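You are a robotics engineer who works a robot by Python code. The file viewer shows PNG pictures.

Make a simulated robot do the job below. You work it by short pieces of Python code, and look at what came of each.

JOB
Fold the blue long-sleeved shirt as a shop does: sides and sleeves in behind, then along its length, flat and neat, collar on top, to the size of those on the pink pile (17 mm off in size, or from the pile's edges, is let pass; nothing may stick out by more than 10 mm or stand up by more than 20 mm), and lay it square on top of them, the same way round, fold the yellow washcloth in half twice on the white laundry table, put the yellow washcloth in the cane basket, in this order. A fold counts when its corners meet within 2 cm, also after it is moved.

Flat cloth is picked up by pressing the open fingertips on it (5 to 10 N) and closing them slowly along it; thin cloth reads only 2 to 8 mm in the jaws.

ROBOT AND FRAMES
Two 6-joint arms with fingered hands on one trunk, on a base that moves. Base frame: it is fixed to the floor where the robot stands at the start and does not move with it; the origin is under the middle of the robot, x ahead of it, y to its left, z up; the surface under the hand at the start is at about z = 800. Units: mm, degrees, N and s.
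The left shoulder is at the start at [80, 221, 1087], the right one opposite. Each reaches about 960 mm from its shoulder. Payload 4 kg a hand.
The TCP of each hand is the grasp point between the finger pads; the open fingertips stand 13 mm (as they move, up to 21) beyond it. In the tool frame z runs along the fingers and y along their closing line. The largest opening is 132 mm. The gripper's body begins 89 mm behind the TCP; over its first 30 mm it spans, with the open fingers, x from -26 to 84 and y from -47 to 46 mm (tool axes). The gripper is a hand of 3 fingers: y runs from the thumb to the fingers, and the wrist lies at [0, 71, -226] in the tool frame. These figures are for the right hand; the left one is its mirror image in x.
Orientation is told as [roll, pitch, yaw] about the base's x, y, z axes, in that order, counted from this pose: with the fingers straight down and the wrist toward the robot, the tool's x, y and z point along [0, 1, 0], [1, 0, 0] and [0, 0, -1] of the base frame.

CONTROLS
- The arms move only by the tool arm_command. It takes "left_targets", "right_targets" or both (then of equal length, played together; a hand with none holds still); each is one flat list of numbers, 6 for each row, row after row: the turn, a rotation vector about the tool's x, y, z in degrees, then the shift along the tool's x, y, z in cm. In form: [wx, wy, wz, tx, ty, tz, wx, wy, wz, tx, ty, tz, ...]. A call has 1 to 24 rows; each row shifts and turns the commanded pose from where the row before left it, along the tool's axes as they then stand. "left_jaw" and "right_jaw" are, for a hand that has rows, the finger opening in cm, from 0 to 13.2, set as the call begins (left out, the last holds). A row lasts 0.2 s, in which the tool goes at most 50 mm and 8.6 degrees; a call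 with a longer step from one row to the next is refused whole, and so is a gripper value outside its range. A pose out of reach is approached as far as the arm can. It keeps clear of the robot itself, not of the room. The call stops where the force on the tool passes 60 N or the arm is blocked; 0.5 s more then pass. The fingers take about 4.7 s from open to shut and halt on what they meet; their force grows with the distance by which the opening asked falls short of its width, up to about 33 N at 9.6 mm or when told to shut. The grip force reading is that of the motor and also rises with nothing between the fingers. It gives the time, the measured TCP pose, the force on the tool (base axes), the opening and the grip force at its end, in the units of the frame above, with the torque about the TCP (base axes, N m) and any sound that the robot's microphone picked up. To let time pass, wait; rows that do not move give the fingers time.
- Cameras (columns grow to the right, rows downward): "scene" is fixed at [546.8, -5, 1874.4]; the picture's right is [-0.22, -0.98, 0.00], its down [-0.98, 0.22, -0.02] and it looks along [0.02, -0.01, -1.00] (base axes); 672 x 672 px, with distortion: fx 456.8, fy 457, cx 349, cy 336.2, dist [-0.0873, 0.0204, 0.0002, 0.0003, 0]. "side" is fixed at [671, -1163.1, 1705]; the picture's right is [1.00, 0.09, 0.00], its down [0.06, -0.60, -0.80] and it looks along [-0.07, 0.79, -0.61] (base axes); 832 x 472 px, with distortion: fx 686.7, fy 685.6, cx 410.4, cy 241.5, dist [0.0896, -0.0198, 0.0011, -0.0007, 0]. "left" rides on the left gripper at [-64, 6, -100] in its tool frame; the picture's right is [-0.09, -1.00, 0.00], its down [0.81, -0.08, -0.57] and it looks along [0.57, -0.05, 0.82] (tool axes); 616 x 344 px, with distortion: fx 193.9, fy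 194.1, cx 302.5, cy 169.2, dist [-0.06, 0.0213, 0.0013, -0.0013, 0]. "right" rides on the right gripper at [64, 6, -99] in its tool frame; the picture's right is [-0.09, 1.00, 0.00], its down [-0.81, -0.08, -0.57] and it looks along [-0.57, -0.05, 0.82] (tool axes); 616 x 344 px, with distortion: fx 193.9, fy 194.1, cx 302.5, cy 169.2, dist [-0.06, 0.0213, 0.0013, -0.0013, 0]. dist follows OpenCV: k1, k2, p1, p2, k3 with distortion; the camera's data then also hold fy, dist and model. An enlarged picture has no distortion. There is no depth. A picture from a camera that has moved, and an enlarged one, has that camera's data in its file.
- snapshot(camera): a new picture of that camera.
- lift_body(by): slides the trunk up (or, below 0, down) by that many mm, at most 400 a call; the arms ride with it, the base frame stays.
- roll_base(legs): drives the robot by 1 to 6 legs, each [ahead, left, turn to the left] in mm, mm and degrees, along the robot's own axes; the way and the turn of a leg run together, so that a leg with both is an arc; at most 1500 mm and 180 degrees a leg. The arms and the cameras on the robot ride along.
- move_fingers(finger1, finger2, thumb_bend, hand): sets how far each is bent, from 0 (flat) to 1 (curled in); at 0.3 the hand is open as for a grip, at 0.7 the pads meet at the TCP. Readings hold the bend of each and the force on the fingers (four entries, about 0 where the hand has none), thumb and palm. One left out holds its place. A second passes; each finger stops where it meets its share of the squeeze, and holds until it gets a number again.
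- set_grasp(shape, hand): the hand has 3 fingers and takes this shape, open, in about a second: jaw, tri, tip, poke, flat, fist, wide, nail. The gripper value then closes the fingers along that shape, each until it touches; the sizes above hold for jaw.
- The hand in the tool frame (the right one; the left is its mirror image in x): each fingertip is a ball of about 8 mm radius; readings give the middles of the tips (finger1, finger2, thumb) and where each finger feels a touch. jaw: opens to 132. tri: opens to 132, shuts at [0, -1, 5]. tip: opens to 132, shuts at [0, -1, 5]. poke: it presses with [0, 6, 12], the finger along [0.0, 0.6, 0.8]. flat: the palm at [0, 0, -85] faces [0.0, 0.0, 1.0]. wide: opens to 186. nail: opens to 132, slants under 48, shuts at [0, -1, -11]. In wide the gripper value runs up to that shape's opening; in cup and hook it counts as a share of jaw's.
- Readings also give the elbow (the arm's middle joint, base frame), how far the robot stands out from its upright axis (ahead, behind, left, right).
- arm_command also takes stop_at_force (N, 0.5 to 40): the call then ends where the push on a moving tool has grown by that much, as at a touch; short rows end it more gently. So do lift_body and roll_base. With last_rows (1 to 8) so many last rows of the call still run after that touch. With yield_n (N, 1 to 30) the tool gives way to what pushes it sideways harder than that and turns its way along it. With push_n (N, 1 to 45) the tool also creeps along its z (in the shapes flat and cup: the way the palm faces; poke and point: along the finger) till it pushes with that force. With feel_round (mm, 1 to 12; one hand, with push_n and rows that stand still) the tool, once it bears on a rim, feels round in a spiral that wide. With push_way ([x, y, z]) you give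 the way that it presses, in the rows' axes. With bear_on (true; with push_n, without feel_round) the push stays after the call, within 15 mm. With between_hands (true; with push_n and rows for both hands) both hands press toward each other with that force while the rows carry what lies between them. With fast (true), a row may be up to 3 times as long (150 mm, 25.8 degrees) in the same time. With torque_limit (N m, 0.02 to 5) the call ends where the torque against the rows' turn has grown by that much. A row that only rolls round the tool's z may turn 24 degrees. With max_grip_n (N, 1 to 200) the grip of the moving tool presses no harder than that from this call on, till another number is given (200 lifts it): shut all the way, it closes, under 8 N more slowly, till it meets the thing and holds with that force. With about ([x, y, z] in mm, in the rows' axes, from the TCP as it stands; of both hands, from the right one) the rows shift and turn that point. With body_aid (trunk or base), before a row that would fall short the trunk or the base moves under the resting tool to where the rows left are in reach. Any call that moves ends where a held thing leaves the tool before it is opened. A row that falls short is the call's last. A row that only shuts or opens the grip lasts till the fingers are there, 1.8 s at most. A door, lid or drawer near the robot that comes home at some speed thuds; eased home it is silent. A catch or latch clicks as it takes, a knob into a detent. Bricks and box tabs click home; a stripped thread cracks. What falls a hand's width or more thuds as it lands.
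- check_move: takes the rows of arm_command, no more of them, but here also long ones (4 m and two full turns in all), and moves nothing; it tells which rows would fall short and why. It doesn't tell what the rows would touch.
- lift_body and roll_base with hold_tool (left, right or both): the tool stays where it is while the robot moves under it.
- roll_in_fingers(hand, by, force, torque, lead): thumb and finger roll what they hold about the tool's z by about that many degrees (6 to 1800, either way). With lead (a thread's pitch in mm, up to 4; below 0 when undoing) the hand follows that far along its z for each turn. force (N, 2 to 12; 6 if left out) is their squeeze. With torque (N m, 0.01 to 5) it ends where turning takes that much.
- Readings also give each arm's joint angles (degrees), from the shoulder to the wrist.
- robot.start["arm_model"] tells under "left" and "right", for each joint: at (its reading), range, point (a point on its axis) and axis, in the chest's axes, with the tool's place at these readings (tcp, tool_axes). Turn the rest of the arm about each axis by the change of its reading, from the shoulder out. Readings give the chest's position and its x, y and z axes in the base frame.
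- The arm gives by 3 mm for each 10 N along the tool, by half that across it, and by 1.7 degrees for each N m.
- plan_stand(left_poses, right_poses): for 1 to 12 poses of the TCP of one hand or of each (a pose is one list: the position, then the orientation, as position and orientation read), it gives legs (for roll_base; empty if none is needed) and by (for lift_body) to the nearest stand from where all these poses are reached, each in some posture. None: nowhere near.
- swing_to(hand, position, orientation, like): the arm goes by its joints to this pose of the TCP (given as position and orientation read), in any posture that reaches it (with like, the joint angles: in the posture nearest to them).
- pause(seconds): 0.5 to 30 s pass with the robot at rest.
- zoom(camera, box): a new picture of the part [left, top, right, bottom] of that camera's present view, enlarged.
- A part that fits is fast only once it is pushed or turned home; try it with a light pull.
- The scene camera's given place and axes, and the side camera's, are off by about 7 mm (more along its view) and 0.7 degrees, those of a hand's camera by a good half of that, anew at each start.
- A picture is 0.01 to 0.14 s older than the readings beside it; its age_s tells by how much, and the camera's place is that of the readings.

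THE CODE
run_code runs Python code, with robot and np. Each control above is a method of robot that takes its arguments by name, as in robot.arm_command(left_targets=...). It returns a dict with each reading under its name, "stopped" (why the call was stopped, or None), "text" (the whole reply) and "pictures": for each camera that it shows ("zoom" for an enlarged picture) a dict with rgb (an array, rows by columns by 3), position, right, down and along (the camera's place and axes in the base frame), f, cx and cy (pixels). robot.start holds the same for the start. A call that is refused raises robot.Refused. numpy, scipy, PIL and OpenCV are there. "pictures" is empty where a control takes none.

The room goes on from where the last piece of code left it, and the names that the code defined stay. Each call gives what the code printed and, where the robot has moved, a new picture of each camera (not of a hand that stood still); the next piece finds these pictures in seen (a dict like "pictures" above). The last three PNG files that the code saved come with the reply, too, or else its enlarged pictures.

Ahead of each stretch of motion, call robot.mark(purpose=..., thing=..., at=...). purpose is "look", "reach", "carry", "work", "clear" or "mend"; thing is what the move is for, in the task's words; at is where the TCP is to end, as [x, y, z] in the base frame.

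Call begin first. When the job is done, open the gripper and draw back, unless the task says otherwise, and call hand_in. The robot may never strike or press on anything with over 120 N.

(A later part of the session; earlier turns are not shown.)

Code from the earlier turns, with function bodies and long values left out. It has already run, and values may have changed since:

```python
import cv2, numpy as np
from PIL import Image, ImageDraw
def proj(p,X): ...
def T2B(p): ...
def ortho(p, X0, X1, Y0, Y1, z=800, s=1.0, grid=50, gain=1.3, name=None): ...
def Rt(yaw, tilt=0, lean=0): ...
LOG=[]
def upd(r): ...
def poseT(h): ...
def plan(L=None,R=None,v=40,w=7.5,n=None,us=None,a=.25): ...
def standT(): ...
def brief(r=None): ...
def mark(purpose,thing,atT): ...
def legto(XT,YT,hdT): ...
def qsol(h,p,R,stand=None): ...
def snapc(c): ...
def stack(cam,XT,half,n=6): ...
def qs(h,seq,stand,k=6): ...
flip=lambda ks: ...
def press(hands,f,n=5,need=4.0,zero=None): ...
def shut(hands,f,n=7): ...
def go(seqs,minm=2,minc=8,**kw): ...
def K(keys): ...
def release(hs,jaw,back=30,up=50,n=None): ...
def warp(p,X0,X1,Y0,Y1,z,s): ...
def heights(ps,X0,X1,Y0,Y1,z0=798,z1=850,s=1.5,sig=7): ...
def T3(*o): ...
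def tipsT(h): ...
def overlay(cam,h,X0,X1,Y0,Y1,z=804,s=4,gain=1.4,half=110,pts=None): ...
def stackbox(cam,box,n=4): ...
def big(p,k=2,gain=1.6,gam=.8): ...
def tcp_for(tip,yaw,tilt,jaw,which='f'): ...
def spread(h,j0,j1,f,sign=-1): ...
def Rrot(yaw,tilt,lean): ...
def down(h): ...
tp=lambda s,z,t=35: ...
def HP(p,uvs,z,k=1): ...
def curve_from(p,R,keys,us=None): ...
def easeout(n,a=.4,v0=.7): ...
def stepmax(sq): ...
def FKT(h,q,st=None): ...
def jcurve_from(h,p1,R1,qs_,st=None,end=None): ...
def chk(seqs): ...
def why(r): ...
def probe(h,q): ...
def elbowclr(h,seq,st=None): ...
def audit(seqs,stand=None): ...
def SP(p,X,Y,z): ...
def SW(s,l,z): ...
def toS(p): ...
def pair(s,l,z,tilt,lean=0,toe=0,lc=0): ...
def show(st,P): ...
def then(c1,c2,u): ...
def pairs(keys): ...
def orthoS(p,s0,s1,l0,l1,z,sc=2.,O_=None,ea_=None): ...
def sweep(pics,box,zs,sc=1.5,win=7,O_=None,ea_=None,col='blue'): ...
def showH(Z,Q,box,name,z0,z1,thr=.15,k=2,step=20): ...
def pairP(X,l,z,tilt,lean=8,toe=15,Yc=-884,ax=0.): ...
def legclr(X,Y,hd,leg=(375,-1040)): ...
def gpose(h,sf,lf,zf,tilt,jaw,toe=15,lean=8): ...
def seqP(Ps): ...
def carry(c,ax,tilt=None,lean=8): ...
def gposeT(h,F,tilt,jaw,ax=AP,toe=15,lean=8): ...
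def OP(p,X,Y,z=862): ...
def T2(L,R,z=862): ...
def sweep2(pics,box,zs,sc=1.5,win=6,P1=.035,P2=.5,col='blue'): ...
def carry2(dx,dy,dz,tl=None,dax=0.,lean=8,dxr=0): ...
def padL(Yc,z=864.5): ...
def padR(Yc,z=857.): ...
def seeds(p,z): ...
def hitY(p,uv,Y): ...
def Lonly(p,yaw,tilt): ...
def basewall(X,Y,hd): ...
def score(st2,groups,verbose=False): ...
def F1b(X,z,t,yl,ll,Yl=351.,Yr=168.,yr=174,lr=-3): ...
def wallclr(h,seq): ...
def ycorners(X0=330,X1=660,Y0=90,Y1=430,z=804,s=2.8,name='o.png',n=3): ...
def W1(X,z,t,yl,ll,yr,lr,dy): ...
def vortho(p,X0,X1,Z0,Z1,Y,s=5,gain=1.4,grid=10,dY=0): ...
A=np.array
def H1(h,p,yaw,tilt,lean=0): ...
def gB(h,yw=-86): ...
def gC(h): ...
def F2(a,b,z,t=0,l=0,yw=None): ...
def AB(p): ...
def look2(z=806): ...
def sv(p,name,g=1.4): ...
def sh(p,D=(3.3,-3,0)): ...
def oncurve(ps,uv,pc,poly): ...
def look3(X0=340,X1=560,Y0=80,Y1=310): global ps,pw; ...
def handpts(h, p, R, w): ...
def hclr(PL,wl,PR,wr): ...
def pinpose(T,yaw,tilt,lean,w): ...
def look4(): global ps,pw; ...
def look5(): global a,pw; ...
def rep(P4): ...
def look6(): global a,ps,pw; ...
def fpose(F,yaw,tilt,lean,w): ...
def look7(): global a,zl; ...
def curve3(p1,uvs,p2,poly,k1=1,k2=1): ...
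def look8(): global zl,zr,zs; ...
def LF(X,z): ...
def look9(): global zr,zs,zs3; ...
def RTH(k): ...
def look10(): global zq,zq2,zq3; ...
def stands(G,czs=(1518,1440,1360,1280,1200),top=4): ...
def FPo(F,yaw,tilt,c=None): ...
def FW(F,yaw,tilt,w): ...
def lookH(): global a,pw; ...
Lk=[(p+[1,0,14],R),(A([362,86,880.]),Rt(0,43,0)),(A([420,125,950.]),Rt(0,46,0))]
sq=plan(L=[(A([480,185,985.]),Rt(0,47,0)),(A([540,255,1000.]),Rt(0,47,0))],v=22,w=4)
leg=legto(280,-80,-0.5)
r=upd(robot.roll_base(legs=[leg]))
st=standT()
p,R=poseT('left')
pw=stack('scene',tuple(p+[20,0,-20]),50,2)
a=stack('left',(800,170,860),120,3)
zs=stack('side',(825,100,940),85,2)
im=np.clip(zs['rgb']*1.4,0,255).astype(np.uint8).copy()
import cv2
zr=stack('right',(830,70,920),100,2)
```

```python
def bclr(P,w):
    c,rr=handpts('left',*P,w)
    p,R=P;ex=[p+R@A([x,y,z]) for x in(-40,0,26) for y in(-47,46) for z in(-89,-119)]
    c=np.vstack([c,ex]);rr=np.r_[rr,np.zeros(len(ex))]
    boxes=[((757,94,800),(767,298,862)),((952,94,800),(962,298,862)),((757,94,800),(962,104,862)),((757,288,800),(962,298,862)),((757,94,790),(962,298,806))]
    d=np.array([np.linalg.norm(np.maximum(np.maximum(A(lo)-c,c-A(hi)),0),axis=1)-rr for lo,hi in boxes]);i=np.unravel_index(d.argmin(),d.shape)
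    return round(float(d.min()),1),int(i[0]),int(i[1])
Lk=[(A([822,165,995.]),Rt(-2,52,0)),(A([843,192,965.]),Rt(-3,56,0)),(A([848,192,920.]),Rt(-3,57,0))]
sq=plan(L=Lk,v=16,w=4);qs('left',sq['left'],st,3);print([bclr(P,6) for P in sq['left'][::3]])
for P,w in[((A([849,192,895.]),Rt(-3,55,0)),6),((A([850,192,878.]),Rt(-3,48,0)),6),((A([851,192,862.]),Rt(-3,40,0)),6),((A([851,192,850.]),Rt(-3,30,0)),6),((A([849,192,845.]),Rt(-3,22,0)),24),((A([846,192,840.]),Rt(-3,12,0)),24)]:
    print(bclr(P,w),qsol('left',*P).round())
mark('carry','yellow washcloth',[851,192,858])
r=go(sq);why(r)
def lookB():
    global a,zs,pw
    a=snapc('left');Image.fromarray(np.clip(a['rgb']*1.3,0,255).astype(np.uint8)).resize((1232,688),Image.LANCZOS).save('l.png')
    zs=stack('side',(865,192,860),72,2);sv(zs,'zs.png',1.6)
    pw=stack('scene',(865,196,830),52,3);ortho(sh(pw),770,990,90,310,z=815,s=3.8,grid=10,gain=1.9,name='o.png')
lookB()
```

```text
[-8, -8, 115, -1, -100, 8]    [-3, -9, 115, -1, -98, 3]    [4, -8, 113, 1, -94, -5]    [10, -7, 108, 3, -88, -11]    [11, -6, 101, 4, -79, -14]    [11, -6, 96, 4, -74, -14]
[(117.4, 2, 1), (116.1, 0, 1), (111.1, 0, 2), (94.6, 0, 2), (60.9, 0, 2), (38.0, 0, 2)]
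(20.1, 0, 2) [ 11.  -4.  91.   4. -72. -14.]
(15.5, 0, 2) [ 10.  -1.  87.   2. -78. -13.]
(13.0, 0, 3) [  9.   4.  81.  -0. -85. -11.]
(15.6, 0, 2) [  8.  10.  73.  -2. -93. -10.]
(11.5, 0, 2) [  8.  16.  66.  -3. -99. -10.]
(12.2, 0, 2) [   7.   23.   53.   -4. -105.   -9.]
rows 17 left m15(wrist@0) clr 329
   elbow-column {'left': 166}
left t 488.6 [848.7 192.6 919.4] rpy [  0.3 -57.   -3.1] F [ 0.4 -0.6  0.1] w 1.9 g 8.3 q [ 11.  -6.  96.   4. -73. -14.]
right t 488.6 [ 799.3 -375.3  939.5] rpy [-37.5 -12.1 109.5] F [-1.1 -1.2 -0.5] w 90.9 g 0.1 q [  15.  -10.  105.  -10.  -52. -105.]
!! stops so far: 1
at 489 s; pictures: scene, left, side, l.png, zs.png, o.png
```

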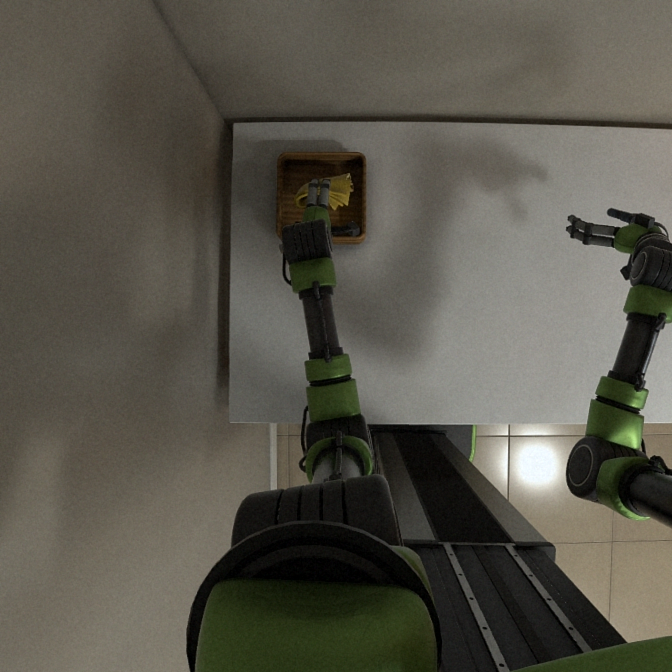

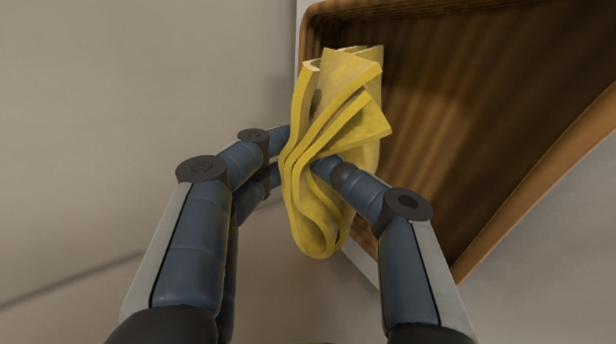

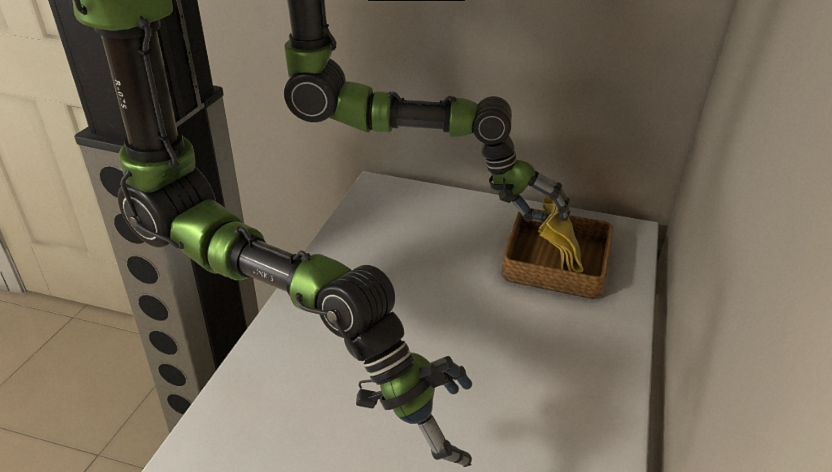

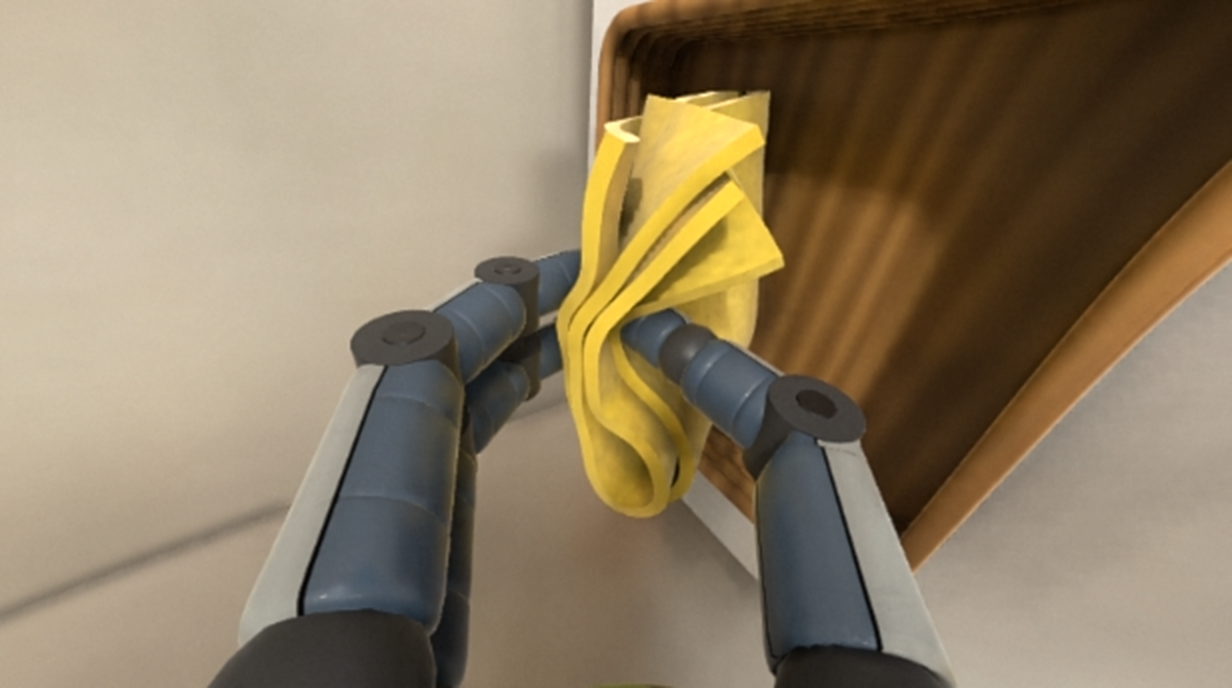

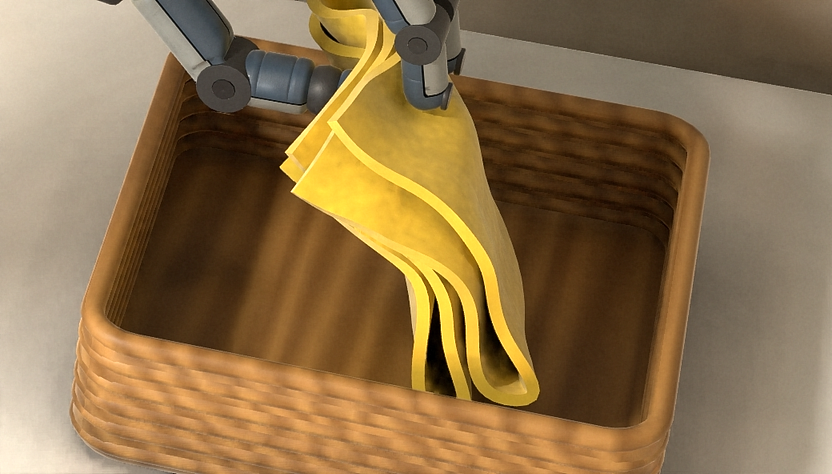

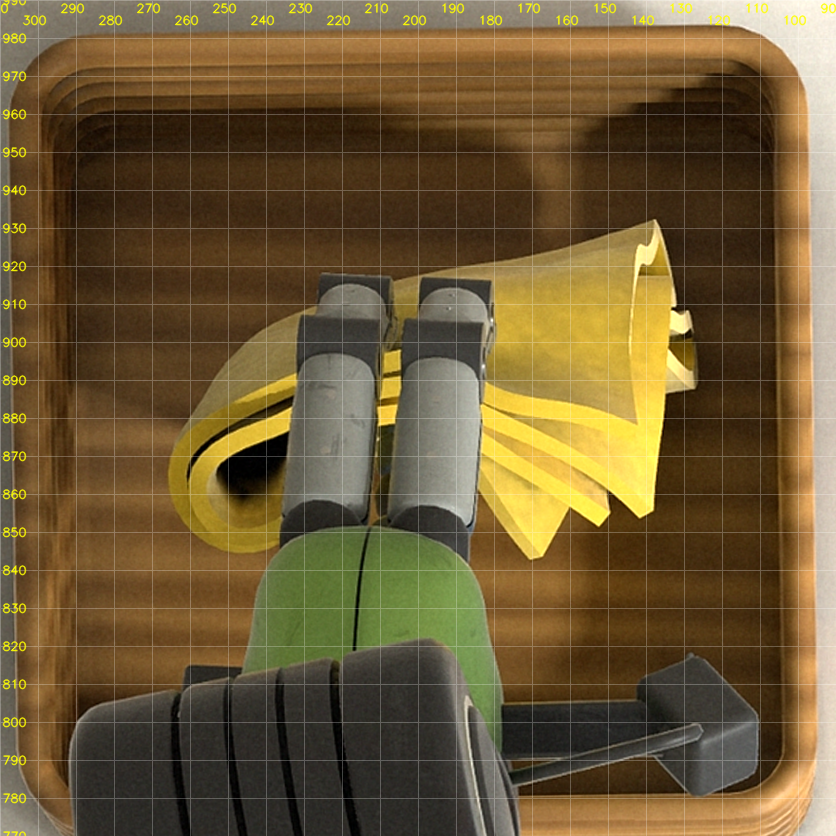

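```python
Lk=[(A([864,193,921.]),Rt(-3,58,0)),(A([872,193,916.]),Rt(-3,59,0)),(A([866,193,906.]),Rt(-3,59,0)),(A([856,193,896.]),Rt(-3,58,0)),(A([848,193,885.]),Rt(-3,54,0))]
sq=plan(L=Lk,v=7,w=3);print([bclr(P,6) for P in sq['left'][::2]])
mark('carry','yellow washcloth',[851,192,858])
r=go(sq);why(r)
lookB()
```

```text
[(37.1, 0, 2), (42.4, 0, 2), (49.6, 0, 3), (39.4, 0, 3), (27.5, 0, 3), (19.3, 0, 3), (15.6, 0, 2)]
rows 14 left m42(wrist@0) clr 331
   elbow-column {'left': 181}
left t 491.7 [847.9 192.9 885.5] rpy [ -0.1 -54.   -3. ] F [-0.4 -0.8  0.1] w 2.2 g 8.4 q [ 11.  -4.  90.   4. -72. -14.]
right t 491.7 [ 799.3 -375.4  939.5] rpy [-37.5 -12.1 109.5] F [-1.1 -1.3 -0.8] w 90.9 g 0.1 q [  15.  -10.  105.  -10.  -52. -105.]
!! stops so far: 1
at 492 s; pictures: scene, left, side, l.png, zs.png, o.png
```

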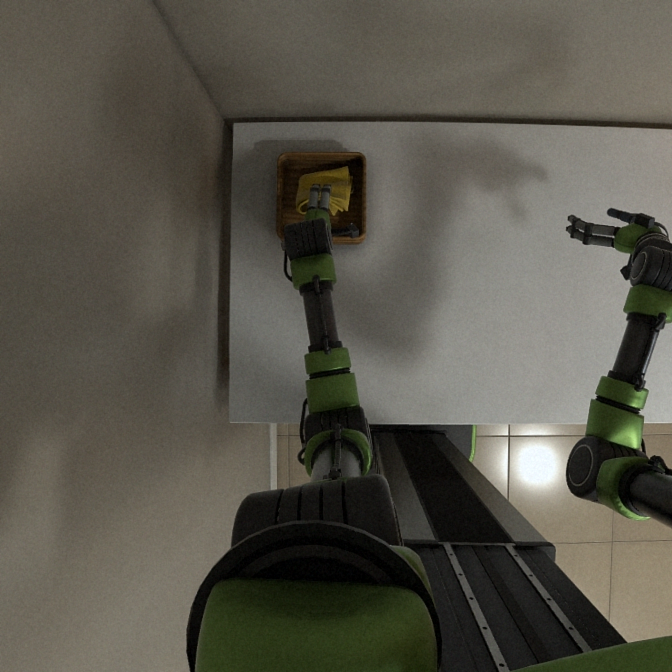

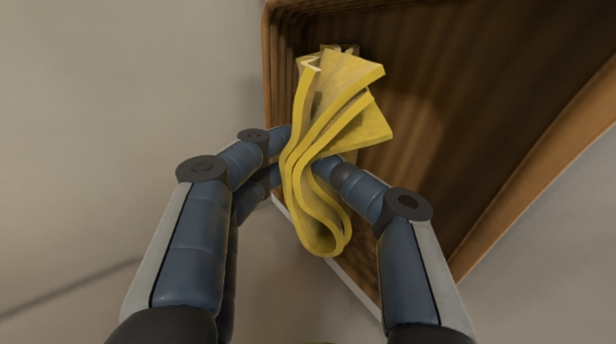

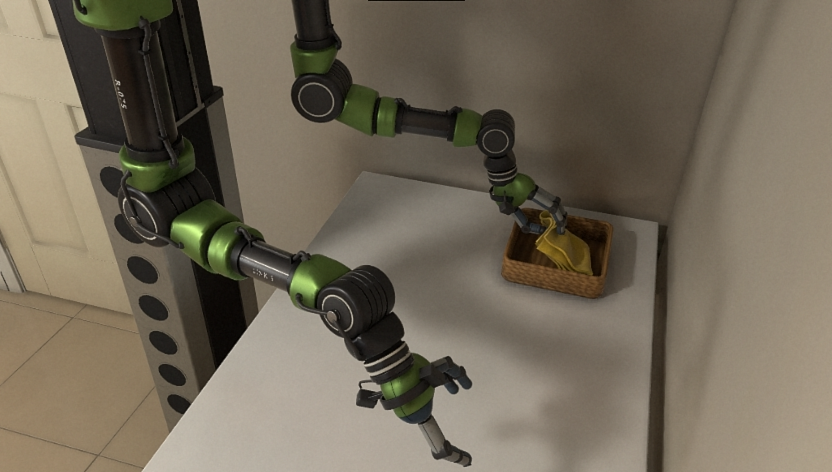

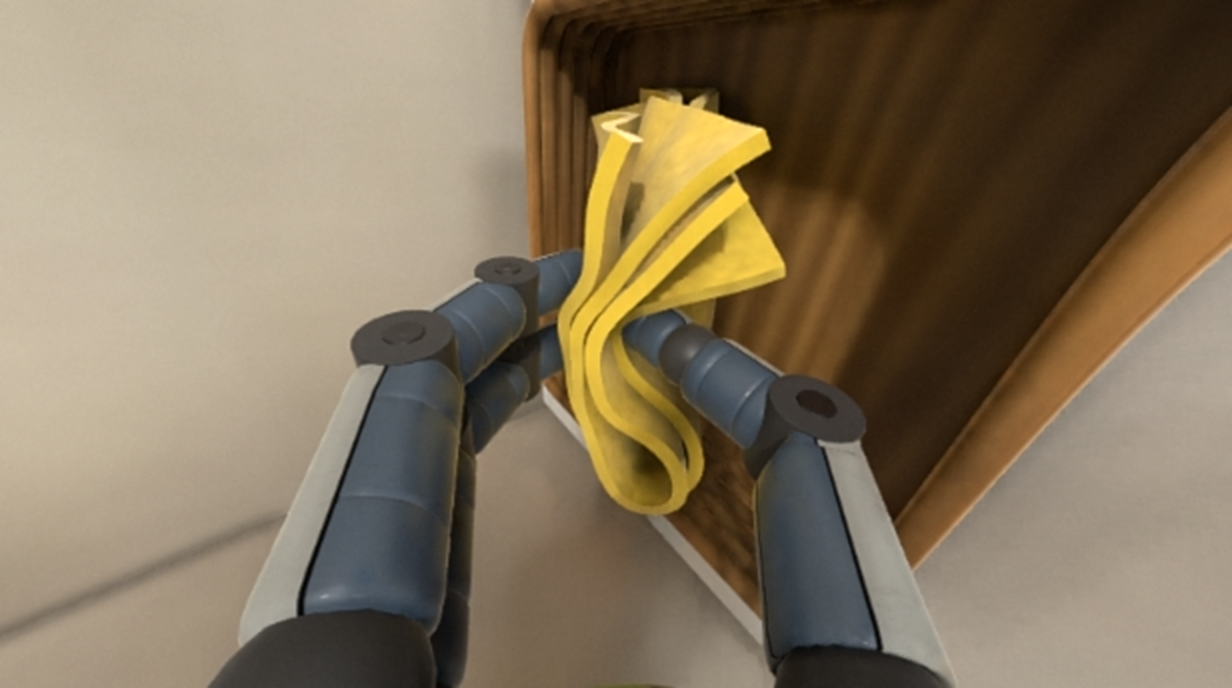

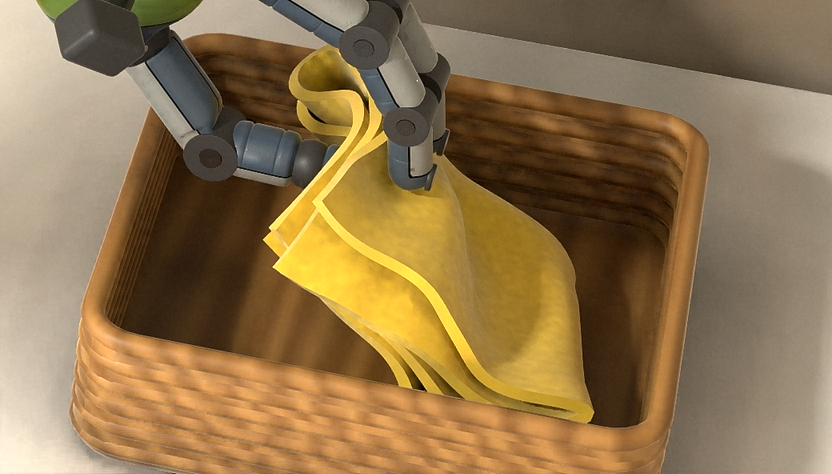

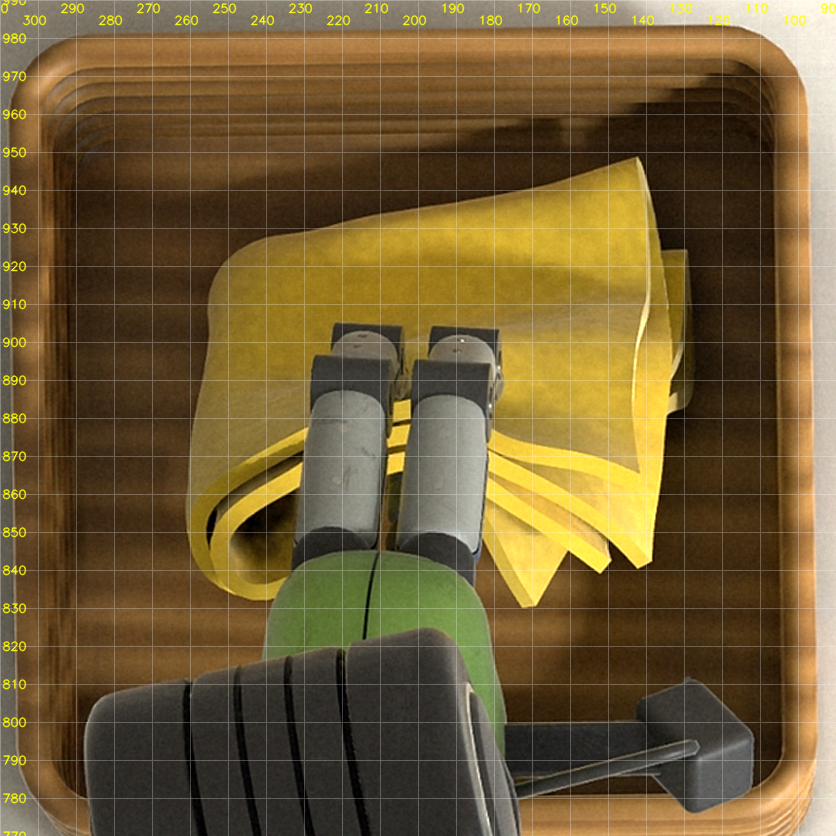

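```python
Lk=[(A([847,193,872.]),Rt(-3,48,0)),(A([847,193,858.]),Rt(-3,39,0)),(A([846,193,845.]),Rt(-3,29,0))]
sq=plan(L=Lk,v=6,w=3.5);print([bclr(P,6) for P in sq['left']])
mark('carry','yellow washcloth',Lk[-1][0])
r=go(sq,stop_at_force=6);why(r)
lookB()
```

```text
[(14.8, 0, 2), (13.6, 0, 2), (11.4, 0, 3), (9.8, 0, 3), (9.0, 0, 3), (8.8, 0, 3), (8.8, 0, 3), (8.9, 0, 3), (9.2, 0, 3), (9.6, 0, 3), (9.9, 0, 3), (10.0, 0, 3)]
rows 12 left m21(wrist@11) clr 335
   elbow-column {'left': 193}
left t 494.5 [845.7 192.6 844.5] rpy [ -0.2 -29.1  -3. ] F [-0.   0.2  0.2] w 1.9 g 7.7 q [  9.  10.  73.  -2. -94. -11.]
right t 494.5 [ 799.2 -375.3  939.6] rpy [-37.5 -12.  109.5] F [-1.2 -1.2 -0.6] w 90.9 g 0.2 q [  15.  -10.  105.  -10.  -52. -105.]
!! stops so far: 1
at 495 s; pictures: scene, left, side, l.png, zs.png, o.png
```

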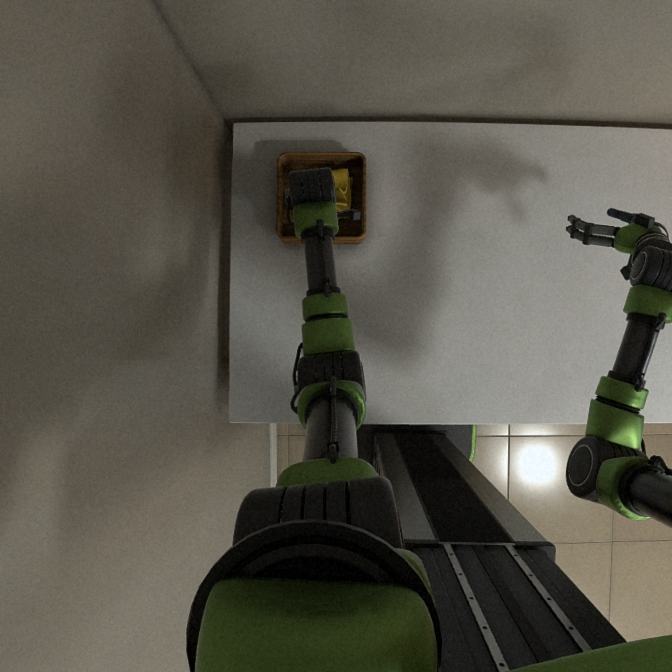

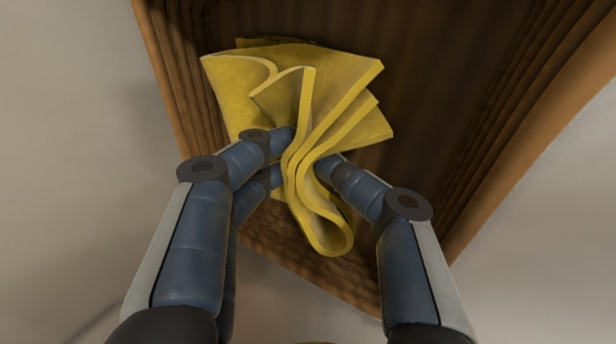

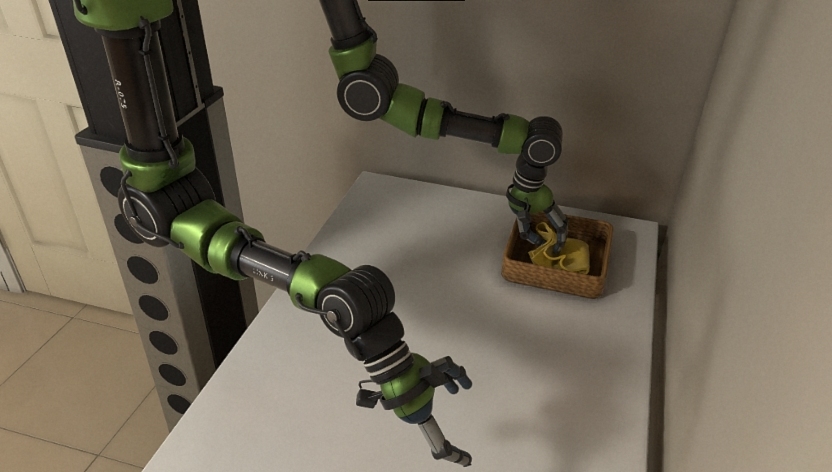

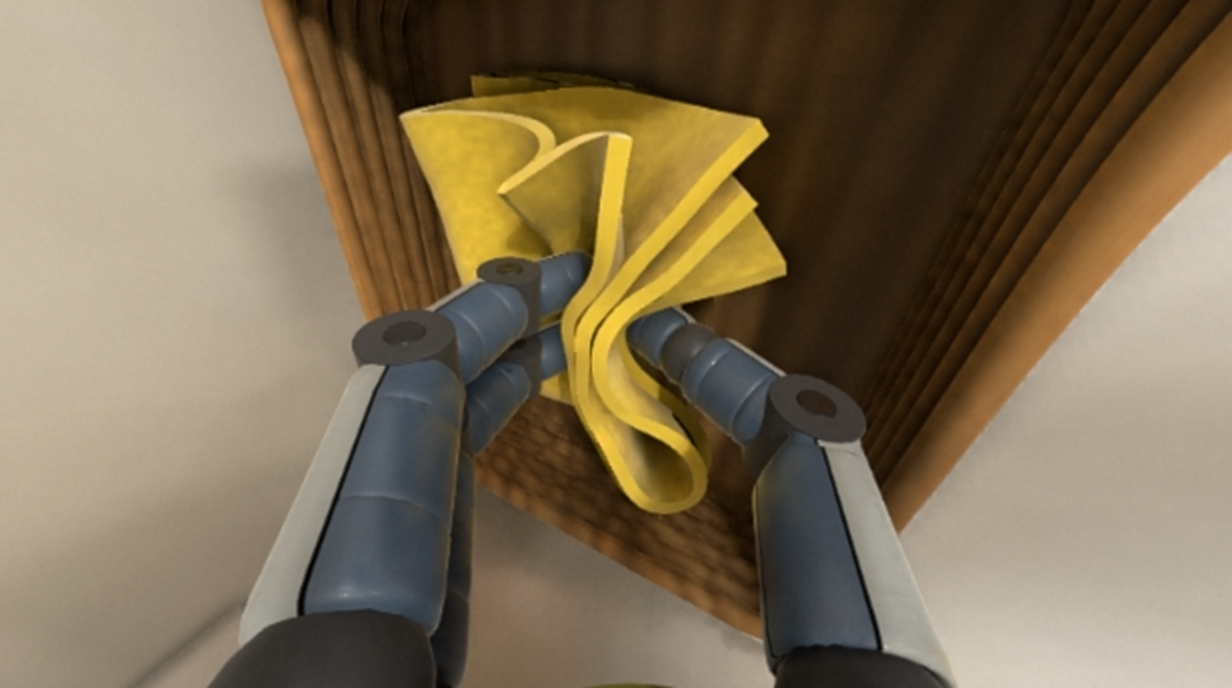

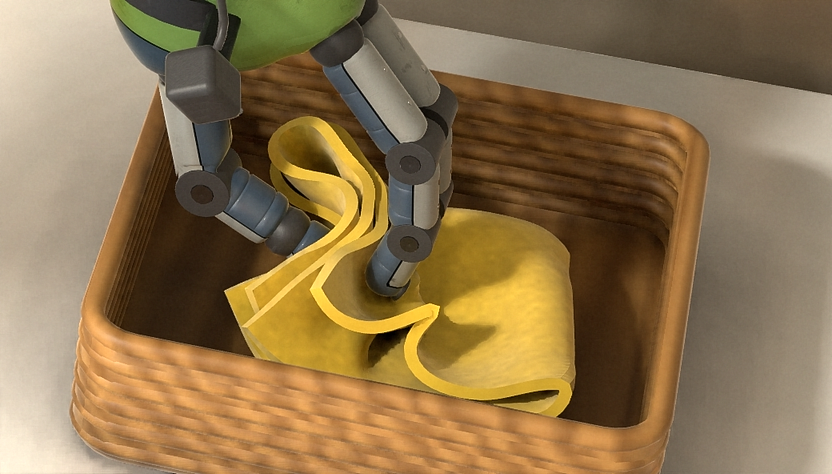

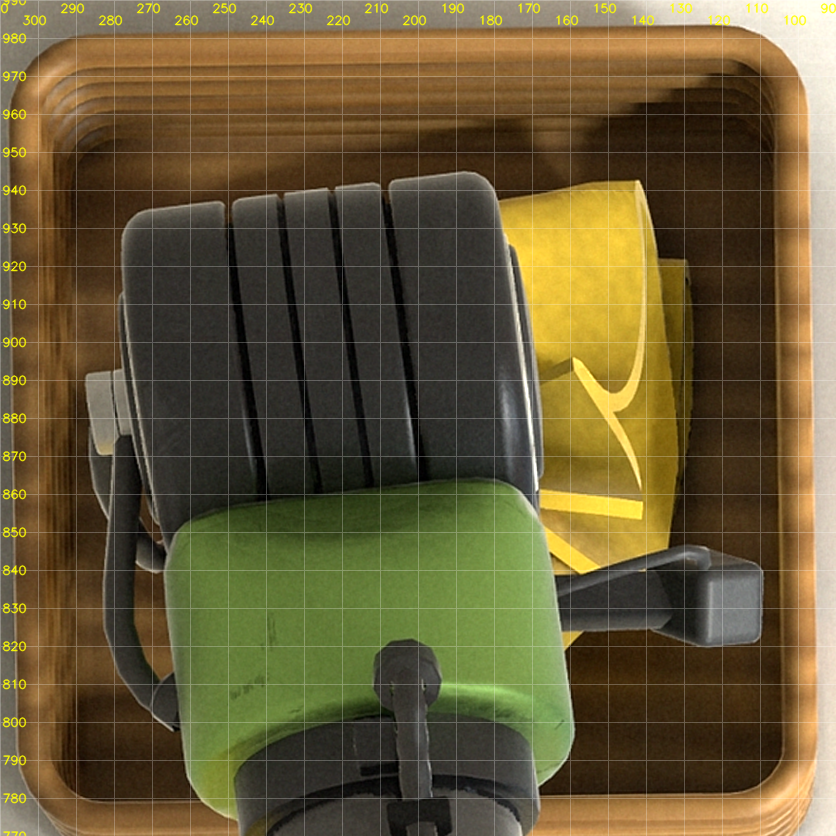

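```python
def bclr(P,w):
    c,rr=handpts('left',*P,w)
    mids=[(c[i]*(1-t)+c[i+1]*t,rr[i]*(1-t)+rr[i+1]*t) for i in(0,1,2,4,5,6,8,9,10) for t in(.33,.67)]
    p,R=P;ex=[p+R@A([x,y,z]) for x in(-84,-40,0,26) for y in(-47,46) for z in(-89,-119)]
    c=np.vstack([c,[m[0] for m in mids],ex]);rr=np.r_[rr,[m[1] for m in mids],np.zeros(len(ex))]
    boxes=[((757,94,800),(767,298,862)),((952,94,800),(962,298,862)),((757,94,800),(962,104,862)),((757,288,800),(962,298,862)),((757,94,790),(962,298,806))]
    d=np.array([np.linalg.norm(np.maximum(np.maximum(A(lo)-c,c-A(hi)),0),axis=1)-rr for lo,hi in boxes]);i=np.unravel_index(d.argmin(),d.shape)
    return round(float(d.min()),1),int(i[0]),int(i[1])
for X,z,t in[(838,856,24),(832,862,22),(826,864,20),(820,866,18),(812,868,16),(826,858,12),(818,860,10)]:
    P=(A([X,193,z],float),Rt(-3,t,0));print(X,z,t,bclr(P,6),bclr(P,30),qsol('left',*P).round())
```

```text
838 856 24 (6.2, 0, 2) (0.6, 0, 2) [   8.   12.   73.   -3. -101.  -10.]
832 862 22 (7.7, 0, 2) (3.5, 0, 2) [   8.   12.   74.   -3. -104.  -10.]
826 864 20 (8.7, 0, 19) (3.4, 0, 19) [   8.   12.   74.   -4. -106.  -10.]
820 866 18 (9.2, 0, 19) (2.9, 0, 18) [   8.   12.   74.   -4. -108.  -10.]
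812 868 16 (7.9, 0, 18) (0.8, 0, 1) [   8.   12.   74.   -4. -111.  -11.]
826 858 12 (10.5, 0, 19) (5.5, 0, 19) [   7.   18.   65.   -5. -110.  -10.]
818 860 10 (8.8, 0, 18) (2.9, 0, 18) [   7.   18.   65.   -5. -113.  -10.]
at 495 s; pictures: none, as the robot has not moved
```

```python
Lk=[(A([841,193,855.]),Rt(-3,26,0)),(A([832,193,863.]),Rt(-3,22,0)),(A([821,193,867.]),Rt(-3,19,0))]
sq=plan(L=Lk,v=5,w=3);print([bclr(P,6)[0] for P in sq['left']])
mark('carry','yellow washcloth',Lk[-1][0])
r=go(sq,stop_at_force=5);why(r)
lookB()
```

```text
[6.9, 7.1, 7.8, 7.1, 7.3, 8.0, 9.2, 9.7, 9.6, 9.6]
rows 10 left m7(wrist@9) clr 338
   elbow-column {'left': 277}
left t 497.1 [821.5 193.1 866.9] rpy [ -0.1 -18.9  -3. ] F [ 0.3 -0.1  0.1] w 1.9 g 8.2 q [   8.   12.   75.   -4. -108.  -11.]
right t 497.1 [ 799.3 -375.3  939.5] rpy [-37.5 -12.1 109.5] F [-1.3 -1.  -0.6] w 90.9 g 0.1 q [  15.  -10.  105.  -10.  -52. -105.]
!! stops so far: 1
at 497 s; pictures: scene, left, side, l.png, zs.png, o.png
```

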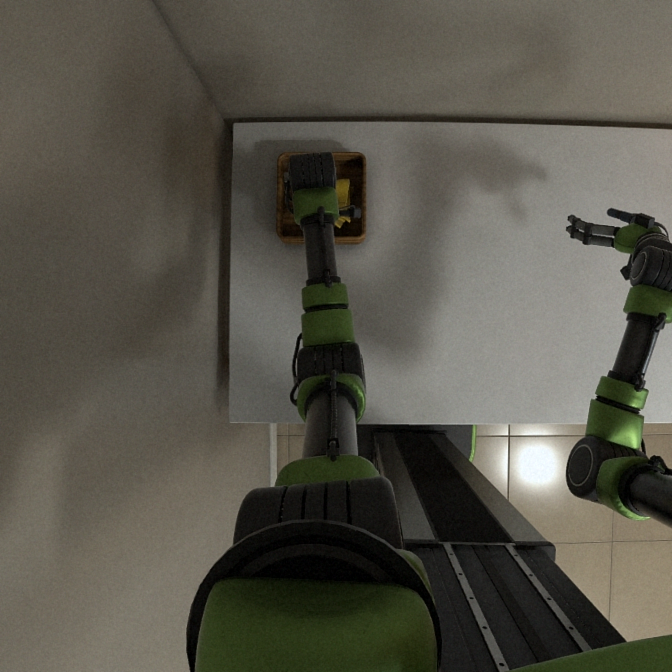

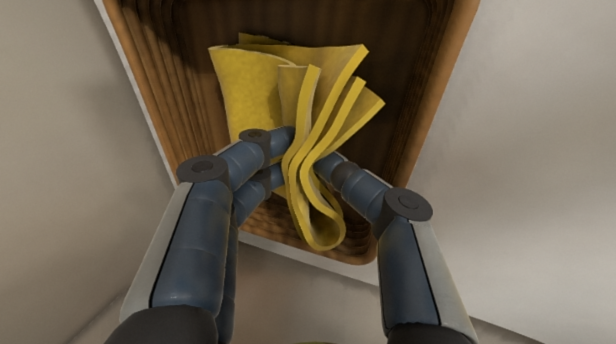

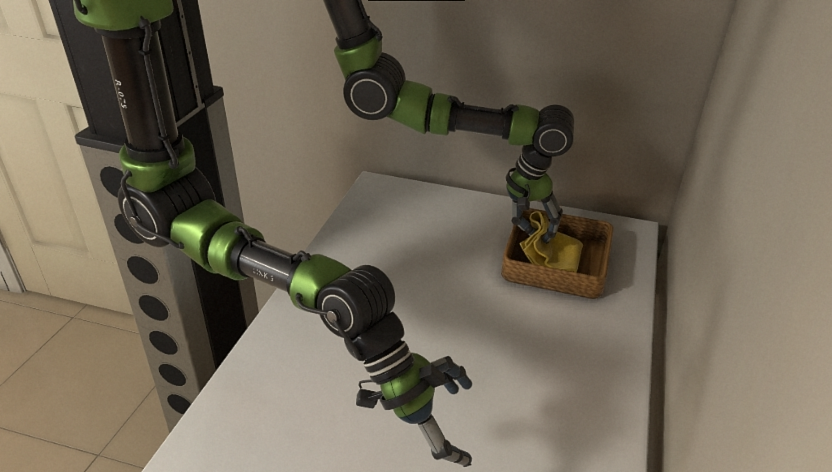

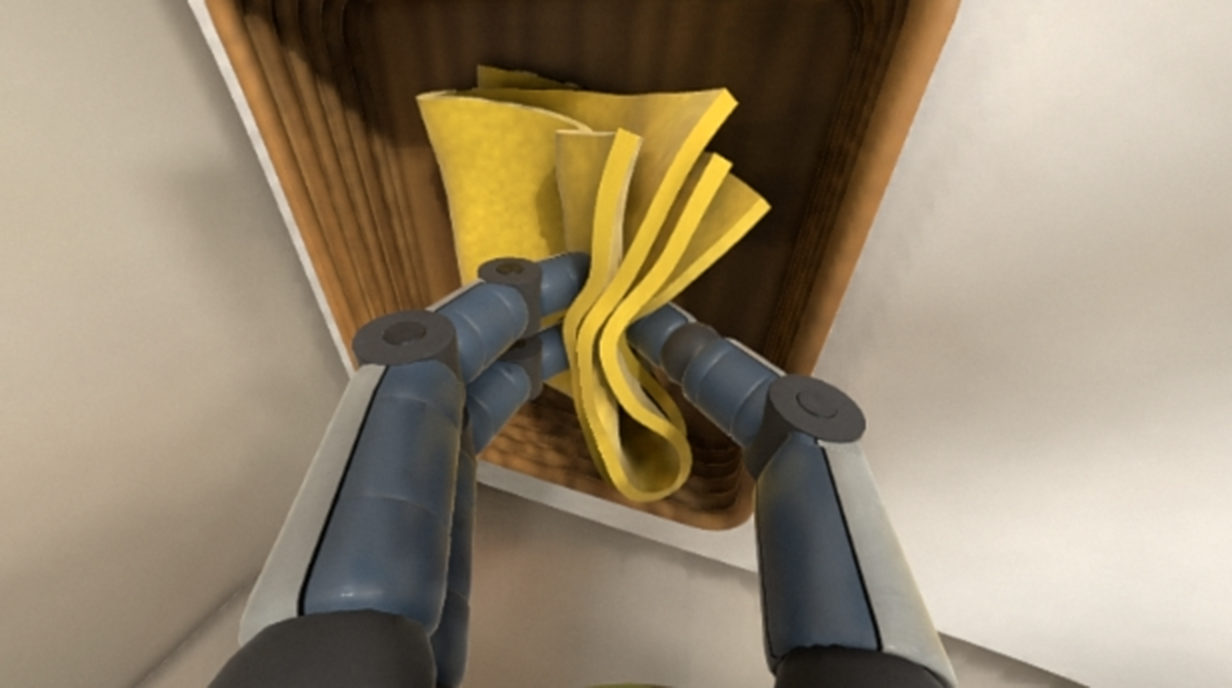

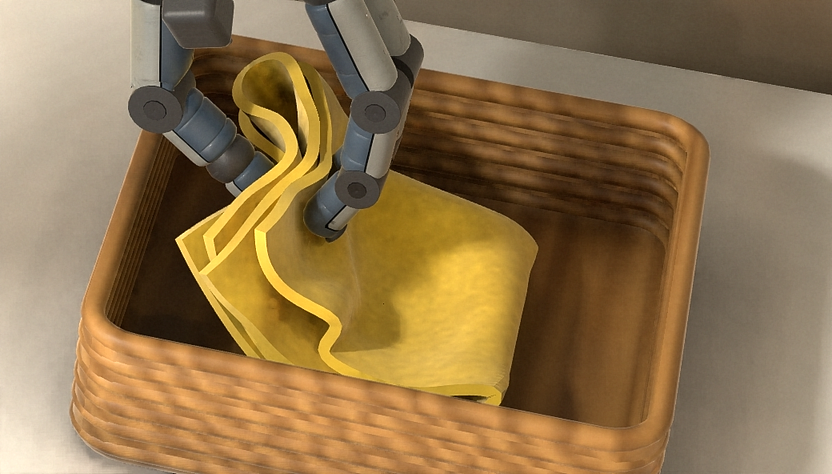

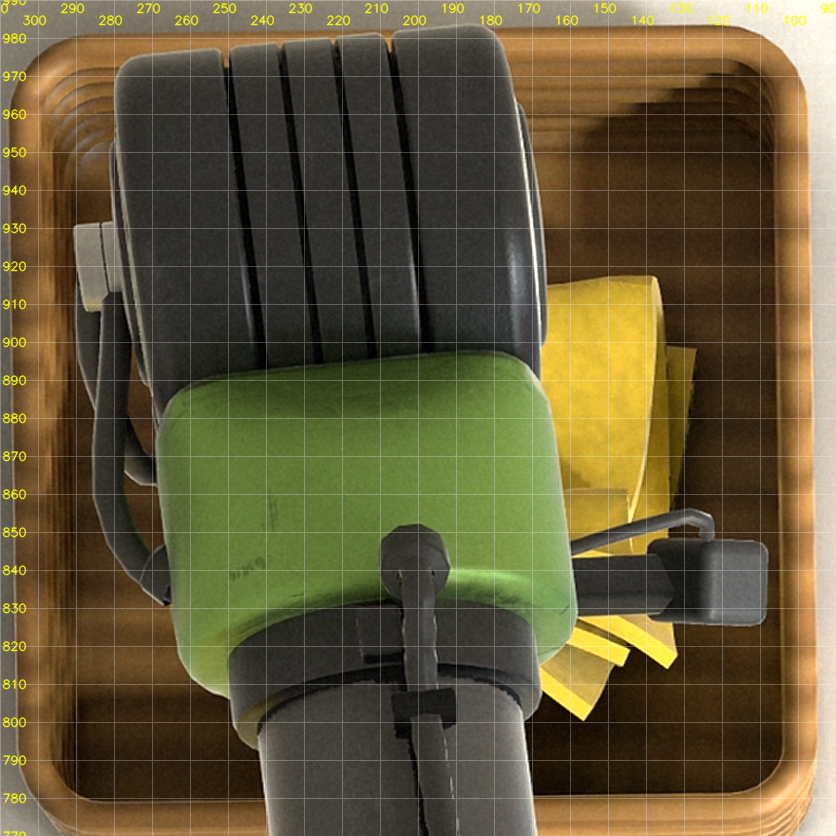

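```python
Lk=[(A([838,193,865.]),Rt(-4,30,0)),(A([854,193,859.]),Rt(-5,41,0)),(A([863,193,852.]),Rt(-5,44,0))]
sq=plan(L=Lk,v=6,w=3.5);print([bclr(P,6)[0] for P in sq['left']])
mark('carry','yellow washcloth',Lk[-1][0])
r=go(sq,stop_at_force=5);why(r)
lookB()
```

```text
[9.7, 9.5, 9.4, 7.9, 6.9, 7.0, 7.9, 9.2, 9.8, 10.4, 11.0, 12.0, 12.6]
rows 13 left m8(wrist@0) clr 338
   elbow-column {'left': 240}
left t 500.2 [862.5 193.1 852.5] rpy [  0.4 -43.8  -5.2] F [-0.2 -0.3  0.5] w 2.2 g 8.0 q [ 10.   4.  79.   1. -79. -14.]
right t 500.2 [ 799.2 -375.3  939.6] rpy [-37.5 -12.1 109.5] F [-1.4 -1.2 -0.6] w 90.9 g 0.1 q [  15.  -10.  105.  -10.  -52. -105.]
!! stops so far: 1
at 502 s; pictures: scene, left, side, l.png, zs.png, o.png
```

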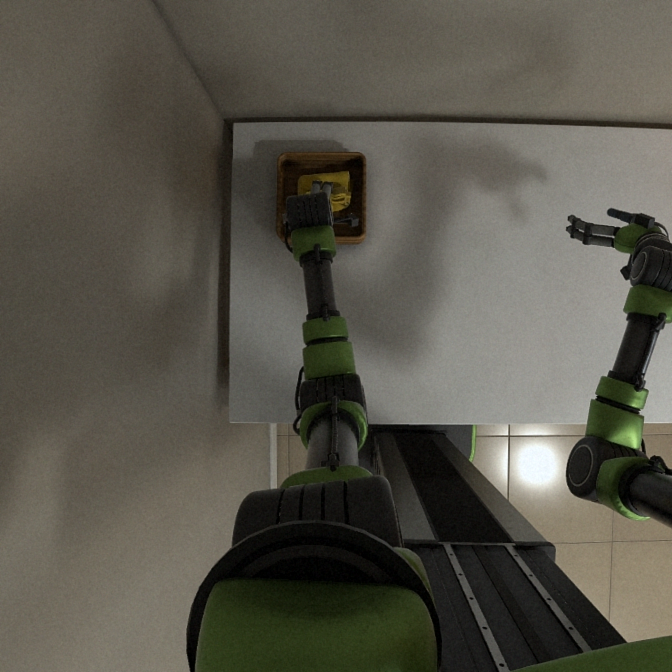

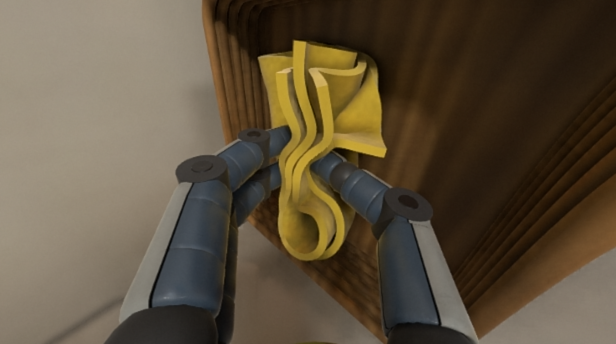

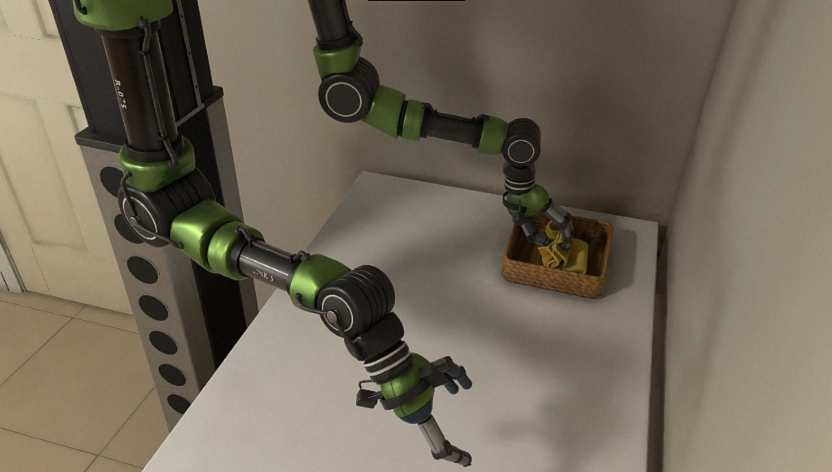

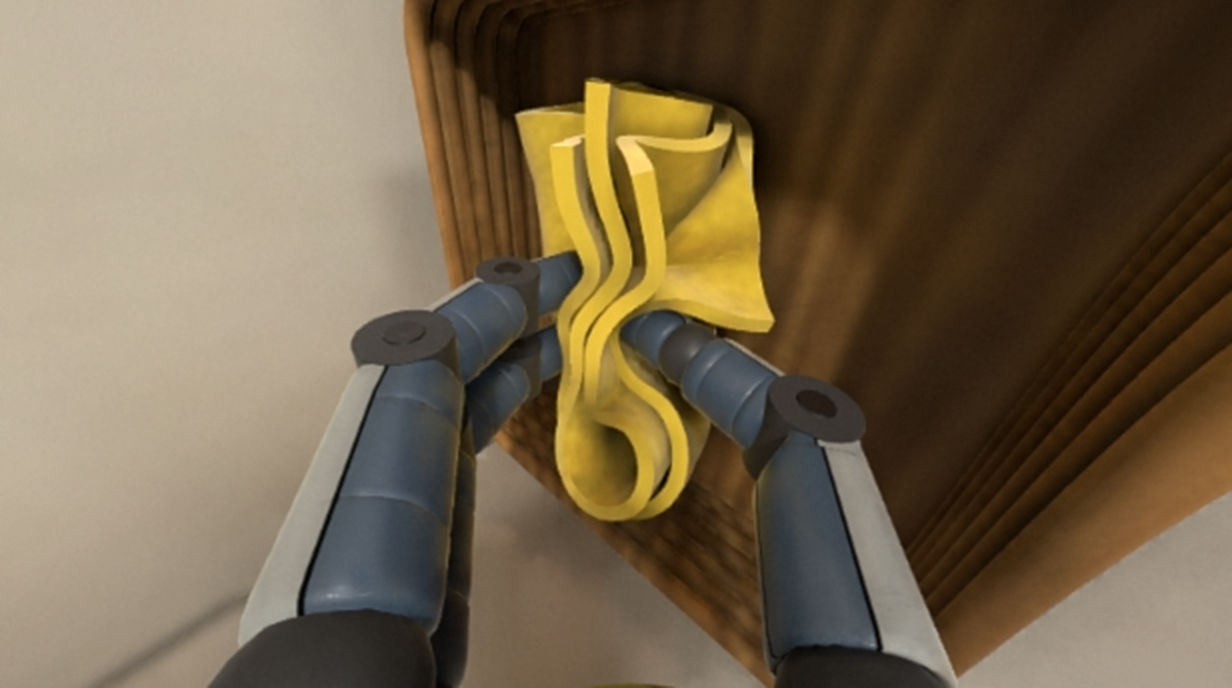

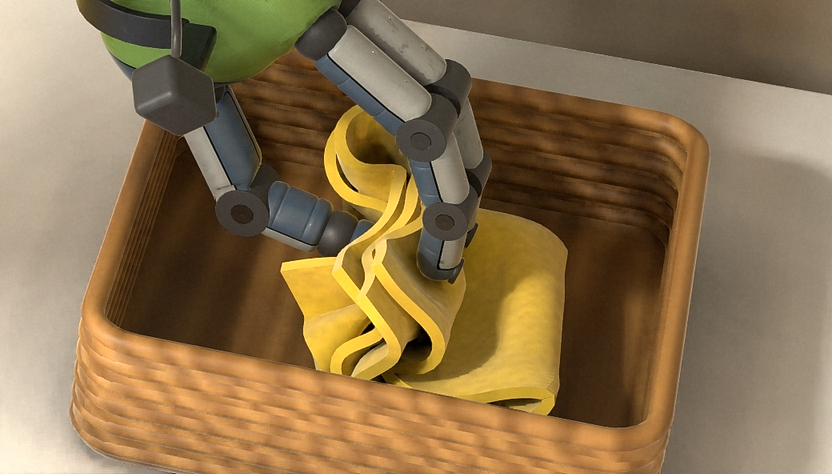

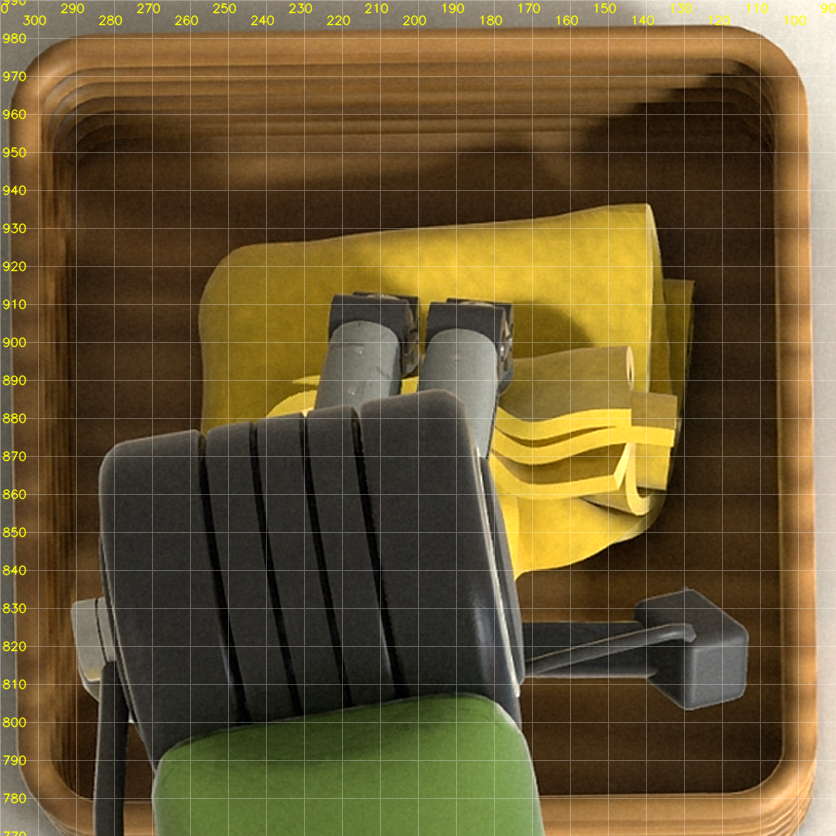

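```python
Lk=[(A([851,193,860.]),Rt(-4,38,0)),(A([839,193,871.]),Rt(-3,32,0))]
sq=plan(L=Lk,v=6,w=3.5);print([bclr(P,6)[0] for P in sq['left']])
mark('mend','yellow washcloth',Lk[-1][0])
r=go(sq,stop_at_force=5);why(r)
lookB()
```

```text
[12.0, 11.3, 11.4, 11.2, 10.4, 9.6, 9.8, 10.2]
rows 8 left m19(wrist@7) clr 338
   elbow-column {'left': 241}
left t 503.5 [839.3 192.9 870.2] rpy [ -0.1 -32.2  -2.9] F [ 1.1 -0.4 -0.5] w 1.9 g 7.8 q [  9.   6.  82.  -1. -96. -11.]
right t 503.5 [ 799.3 -375.3  939.6] rpy [-37.5 -12.1 109.5] F [-1.2 -1.  -0.7] w 90.9 g 0.1 q [  15.  -10.  105.  -10.  -52. -105.]
!! stops so far: 1
at 504 s; pictures: scene, left, side, l.png, zs.png, o.png
```

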